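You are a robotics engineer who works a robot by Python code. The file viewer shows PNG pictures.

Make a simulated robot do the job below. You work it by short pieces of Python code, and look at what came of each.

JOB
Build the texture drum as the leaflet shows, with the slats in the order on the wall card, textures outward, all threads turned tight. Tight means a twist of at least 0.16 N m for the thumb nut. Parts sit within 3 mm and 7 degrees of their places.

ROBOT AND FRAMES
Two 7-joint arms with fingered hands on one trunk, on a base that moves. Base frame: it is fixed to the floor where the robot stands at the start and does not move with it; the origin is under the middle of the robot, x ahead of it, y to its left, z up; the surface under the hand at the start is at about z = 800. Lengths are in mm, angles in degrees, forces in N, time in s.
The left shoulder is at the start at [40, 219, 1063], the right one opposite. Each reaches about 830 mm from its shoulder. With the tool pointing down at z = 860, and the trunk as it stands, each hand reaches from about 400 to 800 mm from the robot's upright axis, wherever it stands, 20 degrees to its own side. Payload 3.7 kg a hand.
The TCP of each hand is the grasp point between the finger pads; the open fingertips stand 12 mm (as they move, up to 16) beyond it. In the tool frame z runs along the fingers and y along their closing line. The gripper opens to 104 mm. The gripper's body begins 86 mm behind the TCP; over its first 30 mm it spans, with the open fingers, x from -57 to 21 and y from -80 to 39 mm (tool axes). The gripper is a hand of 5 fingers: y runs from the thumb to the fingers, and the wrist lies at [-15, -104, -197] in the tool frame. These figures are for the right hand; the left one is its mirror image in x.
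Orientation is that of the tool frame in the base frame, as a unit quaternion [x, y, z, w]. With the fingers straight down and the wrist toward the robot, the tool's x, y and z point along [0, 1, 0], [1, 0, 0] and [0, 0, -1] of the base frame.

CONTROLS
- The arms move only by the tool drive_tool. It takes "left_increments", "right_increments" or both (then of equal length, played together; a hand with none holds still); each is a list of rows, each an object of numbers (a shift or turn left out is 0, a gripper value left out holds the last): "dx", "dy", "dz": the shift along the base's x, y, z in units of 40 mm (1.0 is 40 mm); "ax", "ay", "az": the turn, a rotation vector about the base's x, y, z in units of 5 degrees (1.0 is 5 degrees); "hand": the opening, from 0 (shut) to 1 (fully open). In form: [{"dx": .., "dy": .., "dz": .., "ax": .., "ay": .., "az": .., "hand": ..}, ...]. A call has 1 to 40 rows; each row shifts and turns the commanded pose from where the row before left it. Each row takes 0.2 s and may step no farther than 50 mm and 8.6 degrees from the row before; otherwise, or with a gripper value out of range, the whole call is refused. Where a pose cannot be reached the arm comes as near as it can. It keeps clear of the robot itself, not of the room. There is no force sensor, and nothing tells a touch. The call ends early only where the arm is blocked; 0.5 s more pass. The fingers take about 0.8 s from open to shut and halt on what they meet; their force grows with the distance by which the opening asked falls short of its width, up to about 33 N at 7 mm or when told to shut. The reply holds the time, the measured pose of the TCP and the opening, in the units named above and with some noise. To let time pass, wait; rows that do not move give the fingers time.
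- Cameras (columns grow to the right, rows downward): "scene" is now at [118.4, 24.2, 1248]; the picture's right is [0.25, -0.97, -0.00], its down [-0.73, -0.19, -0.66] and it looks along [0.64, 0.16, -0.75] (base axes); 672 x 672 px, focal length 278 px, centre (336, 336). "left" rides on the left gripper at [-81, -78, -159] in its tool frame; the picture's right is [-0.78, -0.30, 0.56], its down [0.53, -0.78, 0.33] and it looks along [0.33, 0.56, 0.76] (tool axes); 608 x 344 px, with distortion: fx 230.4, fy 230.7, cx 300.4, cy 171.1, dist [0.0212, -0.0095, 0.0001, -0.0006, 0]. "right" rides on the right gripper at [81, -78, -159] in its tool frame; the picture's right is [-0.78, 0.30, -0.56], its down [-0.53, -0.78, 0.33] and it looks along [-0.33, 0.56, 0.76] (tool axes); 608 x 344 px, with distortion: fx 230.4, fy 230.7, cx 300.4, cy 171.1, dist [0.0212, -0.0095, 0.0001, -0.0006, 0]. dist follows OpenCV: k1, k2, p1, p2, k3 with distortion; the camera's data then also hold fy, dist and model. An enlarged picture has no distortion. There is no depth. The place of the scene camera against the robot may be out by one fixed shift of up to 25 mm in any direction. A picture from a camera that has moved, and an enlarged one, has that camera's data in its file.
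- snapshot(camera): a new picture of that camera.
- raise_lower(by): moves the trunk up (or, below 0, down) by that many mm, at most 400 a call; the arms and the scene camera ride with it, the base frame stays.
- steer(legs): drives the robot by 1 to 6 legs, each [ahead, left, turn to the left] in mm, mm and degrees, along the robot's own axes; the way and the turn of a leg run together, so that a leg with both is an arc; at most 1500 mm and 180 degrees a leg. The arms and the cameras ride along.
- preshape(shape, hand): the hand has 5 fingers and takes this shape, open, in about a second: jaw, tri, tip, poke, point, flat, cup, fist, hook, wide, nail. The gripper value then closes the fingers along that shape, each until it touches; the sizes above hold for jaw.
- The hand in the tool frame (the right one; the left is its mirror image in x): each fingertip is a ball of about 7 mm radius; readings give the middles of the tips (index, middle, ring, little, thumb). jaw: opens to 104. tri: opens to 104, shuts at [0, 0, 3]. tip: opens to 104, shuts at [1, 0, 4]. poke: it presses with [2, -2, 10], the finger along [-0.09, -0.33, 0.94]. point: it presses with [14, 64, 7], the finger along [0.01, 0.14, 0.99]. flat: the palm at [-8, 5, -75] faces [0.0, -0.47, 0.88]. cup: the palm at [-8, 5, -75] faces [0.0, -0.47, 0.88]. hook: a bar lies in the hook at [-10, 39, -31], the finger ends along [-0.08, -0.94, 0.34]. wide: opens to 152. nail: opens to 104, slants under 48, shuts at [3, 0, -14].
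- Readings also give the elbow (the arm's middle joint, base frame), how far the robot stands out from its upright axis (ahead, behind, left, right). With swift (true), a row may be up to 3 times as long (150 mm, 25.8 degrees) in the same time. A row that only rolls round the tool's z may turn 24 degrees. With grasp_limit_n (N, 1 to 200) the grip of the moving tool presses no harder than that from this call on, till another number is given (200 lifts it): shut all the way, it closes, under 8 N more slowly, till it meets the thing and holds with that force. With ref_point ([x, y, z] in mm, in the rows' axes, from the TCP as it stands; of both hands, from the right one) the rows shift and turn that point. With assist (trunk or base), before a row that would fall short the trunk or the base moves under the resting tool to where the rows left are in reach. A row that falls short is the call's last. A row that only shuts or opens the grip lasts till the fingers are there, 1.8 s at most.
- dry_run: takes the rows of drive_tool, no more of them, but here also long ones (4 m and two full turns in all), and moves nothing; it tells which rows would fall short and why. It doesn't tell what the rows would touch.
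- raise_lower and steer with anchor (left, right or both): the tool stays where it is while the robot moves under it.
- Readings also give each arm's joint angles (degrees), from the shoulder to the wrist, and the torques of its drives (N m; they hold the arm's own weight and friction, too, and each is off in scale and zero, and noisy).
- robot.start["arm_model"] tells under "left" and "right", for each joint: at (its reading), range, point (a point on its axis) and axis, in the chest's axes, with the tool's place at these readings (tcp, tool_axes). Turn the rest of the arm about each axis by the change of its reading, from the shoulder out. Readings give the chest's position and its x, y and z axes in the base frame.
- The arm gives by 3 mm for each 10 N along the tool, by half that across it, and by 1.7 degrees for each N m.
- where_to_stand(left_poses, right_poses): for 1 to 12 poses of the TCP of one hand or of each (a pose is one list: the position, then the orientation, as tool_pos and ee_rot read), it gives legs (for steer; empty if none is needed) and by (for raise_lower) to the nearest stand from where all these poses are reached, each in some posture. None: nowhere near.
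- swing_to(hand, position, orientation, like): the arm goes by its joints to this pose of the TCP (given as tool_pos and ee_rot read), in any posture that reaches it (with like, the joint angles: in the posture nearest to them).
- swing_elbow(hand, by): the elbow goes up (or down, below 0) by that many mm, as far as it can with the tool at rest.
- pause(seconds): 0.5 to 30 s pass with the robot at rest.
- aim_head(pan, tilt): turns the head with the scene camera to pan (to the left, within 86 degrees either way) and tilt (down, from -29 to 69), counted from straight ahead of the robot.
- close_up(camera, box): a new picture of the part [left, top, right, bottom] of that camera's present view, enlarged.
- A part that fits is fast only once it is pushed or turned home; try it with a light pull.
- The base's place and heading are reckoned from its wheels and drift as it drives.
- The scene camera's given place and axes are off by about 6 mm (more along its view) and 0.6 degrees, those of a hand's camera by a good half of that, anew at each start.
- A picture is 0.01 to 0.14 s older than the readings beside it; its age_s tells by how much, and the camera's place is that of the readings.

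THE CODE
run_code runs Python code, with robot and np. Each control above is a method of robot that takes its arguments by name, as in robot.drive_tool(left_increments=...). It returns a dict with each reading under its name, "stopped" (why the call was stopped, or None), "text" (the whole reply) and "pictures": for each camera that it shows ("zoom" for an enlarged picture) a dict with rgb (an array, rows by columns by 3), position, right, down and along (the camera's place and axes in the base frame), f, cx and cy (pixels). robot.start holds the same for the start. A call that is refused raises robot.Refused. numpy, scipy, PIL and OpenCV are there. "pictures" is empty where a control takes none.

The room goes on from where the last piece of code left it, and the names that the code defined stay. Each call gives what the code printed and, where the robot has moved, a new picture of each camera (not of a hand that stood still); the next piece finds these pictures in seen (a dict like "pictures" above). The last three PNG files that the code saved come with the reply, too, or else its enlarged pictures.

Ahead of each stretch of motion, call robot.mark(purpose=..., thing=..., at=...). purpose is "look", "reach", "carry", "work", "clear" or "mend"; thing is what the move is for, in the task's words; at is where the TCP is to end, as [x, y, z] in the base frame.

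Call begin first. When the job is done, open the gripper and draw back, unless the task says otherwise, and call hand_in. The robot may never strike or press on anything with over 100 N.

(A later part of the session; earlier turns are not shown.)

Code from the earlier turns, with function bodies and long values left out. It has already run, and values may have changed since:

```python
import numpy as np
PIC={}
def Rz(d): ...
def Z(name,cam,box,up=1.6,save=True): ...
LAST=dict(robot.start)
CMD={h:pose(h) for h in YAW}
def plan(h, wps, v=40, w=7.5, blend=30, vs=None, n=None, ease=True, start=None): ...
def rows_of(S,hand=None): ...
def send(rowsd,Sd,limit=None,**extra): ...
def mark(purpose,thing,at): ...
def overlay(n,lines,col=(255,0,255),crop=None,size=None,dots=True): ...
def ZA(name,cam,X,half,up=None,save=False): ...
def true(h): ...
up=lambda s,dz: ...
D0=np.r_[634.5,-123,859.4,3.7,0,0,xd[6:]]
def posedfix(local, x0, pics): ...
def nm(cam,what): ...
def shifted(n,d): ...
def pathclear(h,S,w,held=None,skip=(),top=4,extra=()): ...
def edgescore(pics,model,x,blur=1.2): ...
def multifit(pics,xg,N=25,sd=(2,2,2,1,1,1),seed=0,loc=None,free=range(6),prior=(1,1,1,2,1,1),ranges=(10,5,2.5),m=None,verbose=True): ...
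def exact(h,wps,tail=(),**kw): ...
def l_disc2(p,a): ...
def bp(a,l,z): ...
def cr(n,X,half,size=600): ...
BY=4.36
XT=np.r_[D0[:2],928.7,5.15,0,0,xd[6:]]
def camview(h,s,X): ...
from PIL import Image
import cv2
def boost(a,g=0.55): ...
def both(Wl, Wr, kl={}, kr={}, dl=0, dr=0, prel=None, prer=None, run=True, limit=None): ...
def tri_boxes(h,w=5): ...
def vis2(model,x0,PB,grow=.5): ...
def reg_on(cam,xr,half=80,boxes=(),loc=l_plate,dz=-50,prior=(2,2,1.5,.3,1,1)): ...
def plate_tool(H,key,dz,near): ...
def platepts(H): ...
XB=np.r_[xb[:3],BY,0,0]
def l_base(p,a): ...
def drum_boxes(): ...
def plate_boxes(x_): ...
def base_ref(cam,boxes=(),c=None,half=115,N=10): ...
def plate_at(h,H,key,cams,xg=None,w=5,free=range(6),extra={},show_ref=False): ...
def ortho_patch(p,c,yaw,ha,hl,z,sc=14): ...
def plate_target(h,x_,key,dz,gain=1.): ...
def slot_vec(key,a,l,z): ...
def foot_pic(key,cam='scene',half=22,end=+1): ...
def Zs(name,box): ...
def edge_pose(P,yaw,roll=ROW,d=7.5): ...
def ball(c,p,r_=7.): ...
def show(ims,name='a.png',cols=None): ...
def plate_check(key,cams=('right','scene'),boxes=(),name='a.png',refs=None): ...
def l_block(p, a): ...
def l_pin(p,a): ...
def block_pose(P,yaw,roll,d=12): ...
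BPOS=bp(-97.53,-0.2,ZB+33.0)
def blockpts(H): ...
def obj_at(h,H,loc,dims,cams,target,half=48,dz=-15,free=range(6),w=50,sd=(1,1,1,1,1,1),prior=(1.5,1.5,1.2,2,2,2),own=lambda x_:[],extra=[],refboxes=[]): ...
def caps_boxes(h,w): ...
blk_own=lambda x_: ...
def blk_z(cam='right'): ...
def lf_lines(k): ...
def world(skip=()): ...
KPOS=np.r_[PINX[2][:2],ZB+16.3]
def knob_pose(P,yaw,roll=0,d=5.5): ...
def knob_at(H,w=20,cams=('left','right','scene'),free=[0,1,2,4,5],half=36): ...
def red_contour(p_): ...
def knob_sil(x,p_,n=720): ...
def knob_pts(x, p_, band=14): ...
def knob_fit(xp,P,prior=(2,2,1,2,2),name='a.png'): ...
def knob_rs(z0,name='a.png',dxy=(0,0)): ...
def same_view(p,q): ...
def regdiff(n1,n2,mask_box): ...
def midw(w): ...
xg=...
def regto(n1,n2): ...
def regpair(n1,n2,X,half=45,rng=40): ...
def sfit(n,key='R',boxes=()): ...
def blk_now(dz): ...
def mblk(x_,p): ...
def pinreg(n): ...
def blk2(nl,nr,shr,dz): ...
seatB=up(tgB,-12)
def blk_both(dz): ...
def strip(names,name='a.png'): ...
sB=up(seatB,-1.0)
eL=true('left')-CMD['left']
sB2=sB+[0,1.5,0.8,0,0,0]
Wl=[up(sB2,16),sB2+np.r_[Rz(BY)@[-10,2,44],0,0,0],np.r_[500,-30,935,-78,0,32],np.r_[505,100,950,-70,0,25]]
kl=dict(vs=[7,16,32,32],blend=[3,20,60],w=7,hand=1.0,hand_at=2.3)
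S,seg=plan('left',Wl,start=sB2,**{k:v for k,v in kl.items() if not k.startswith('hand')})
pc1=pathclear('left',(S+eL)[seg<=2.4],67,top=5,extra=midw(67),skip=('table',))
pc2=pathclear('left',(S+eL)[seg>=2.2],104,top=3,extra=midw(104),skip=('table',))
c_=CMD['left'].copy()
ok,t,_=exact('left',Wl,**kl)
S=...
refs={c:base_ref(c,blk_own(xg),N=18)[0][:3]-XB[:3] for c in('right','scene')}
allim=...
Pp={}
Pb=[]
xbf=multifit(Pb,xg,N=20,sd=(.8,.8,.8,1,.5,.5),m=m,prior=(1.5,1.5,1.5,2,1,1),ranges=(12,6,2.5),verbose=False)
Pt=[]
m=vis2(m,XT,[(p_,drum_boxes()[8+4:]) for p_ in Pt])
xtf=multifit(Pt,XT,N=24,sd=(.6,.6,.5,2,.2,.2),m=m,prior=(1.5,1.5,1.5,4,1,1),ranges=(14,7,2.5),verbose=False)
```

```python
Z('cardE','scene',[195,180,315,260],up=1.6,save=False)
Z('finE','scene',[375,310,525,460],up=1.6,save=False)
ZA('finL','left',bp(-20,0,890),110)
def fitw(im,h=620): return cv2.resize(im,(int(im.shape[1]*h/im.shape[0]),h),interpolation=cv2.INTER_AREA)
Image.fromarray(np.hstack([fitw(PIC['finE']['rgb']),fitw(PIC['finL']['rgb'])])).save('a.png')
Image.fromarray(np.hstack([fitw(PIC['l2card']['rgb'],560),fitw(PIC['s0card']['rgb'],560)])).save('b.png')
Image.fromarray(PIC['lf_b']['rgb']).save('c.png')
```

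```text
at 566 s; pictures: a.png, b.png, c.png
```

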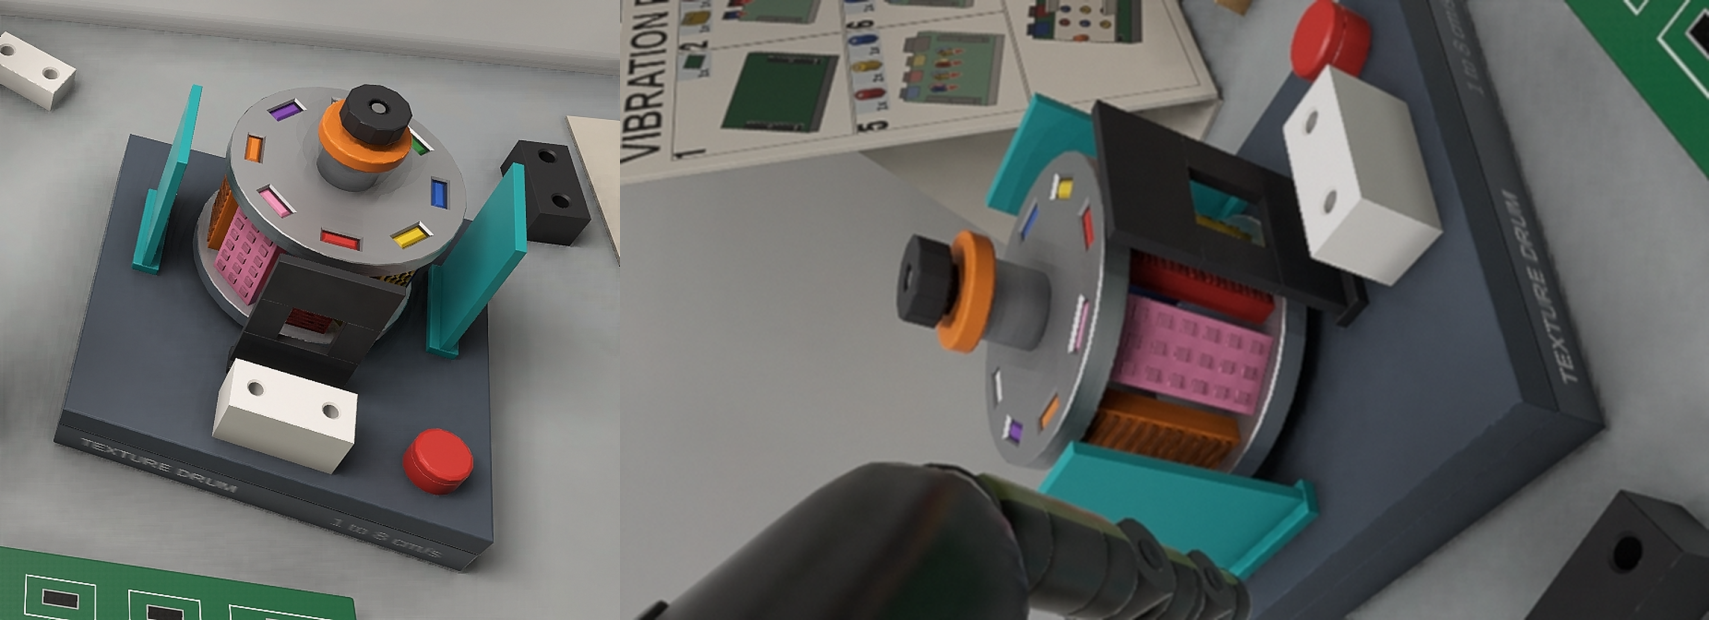

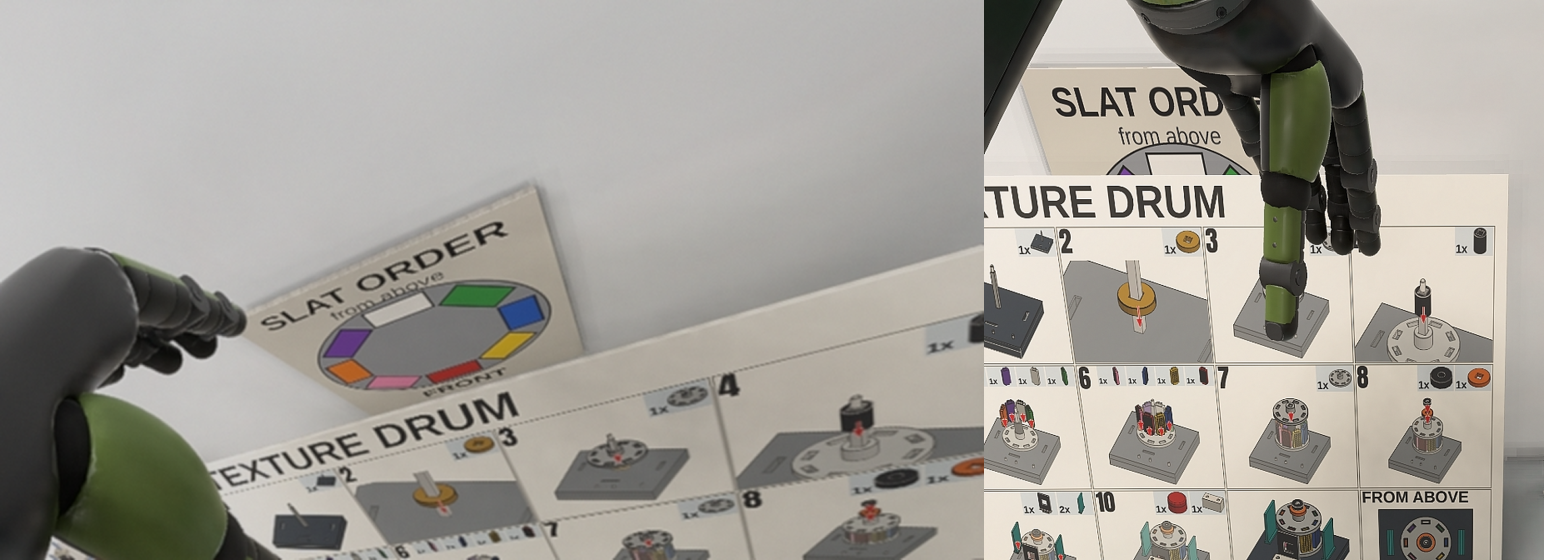

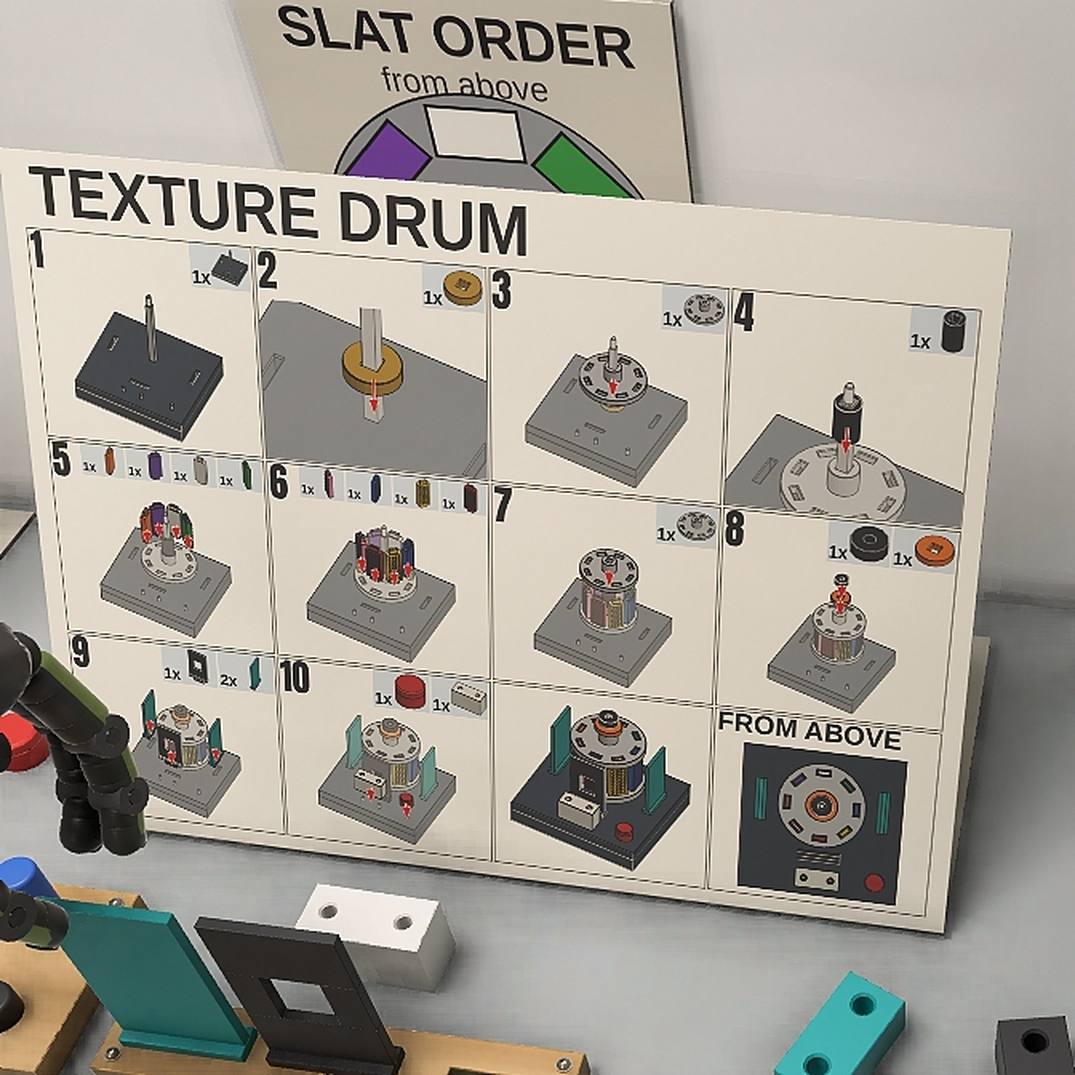

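```python
ZA('nutL','left',np.r_[D0[:2],960],26)
show([boost(cr('nutL',np.r_[D0[:2],960],26,800),.6),boost(cr('Snut1',np.array(PIC['Snut1']['position'])+np.array(PIC['Snut1']['along'])*0+0,26,800),.6)] if False else [boost(cr('nutL',np.r_[D0[:2],960],26,900),.6)],'a.png')
```

```text
at 568 s; pictures: a.png
```

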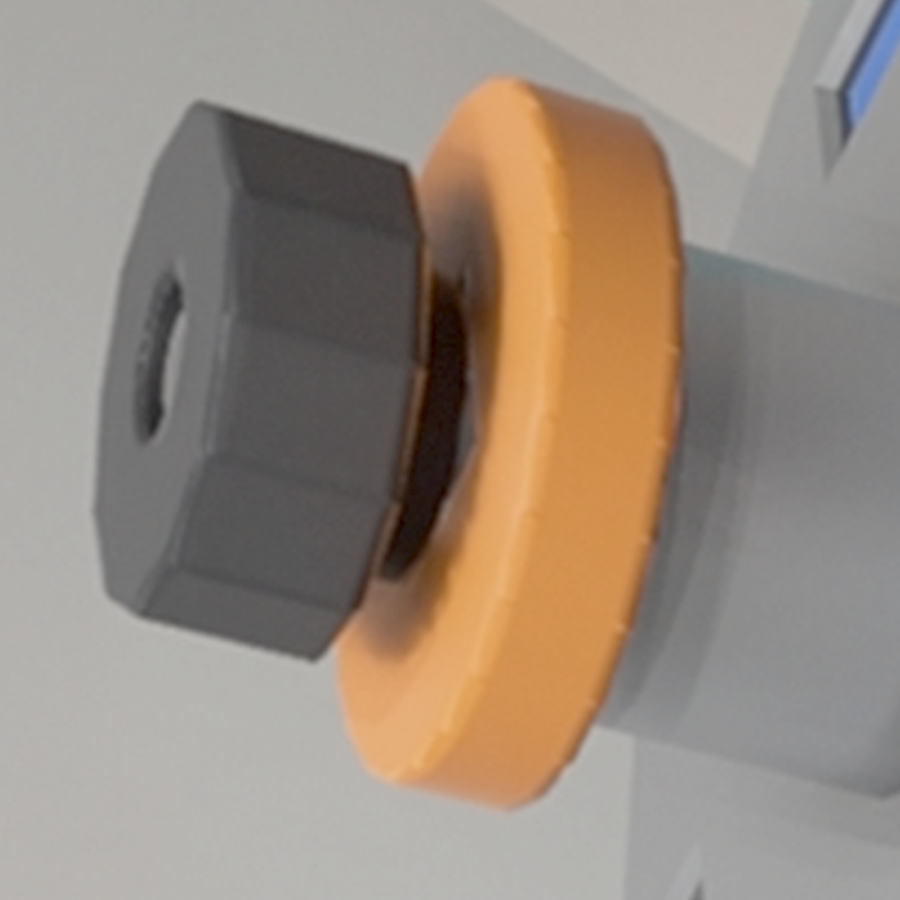

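Request:
hand_in()

```text
Handed in.
```

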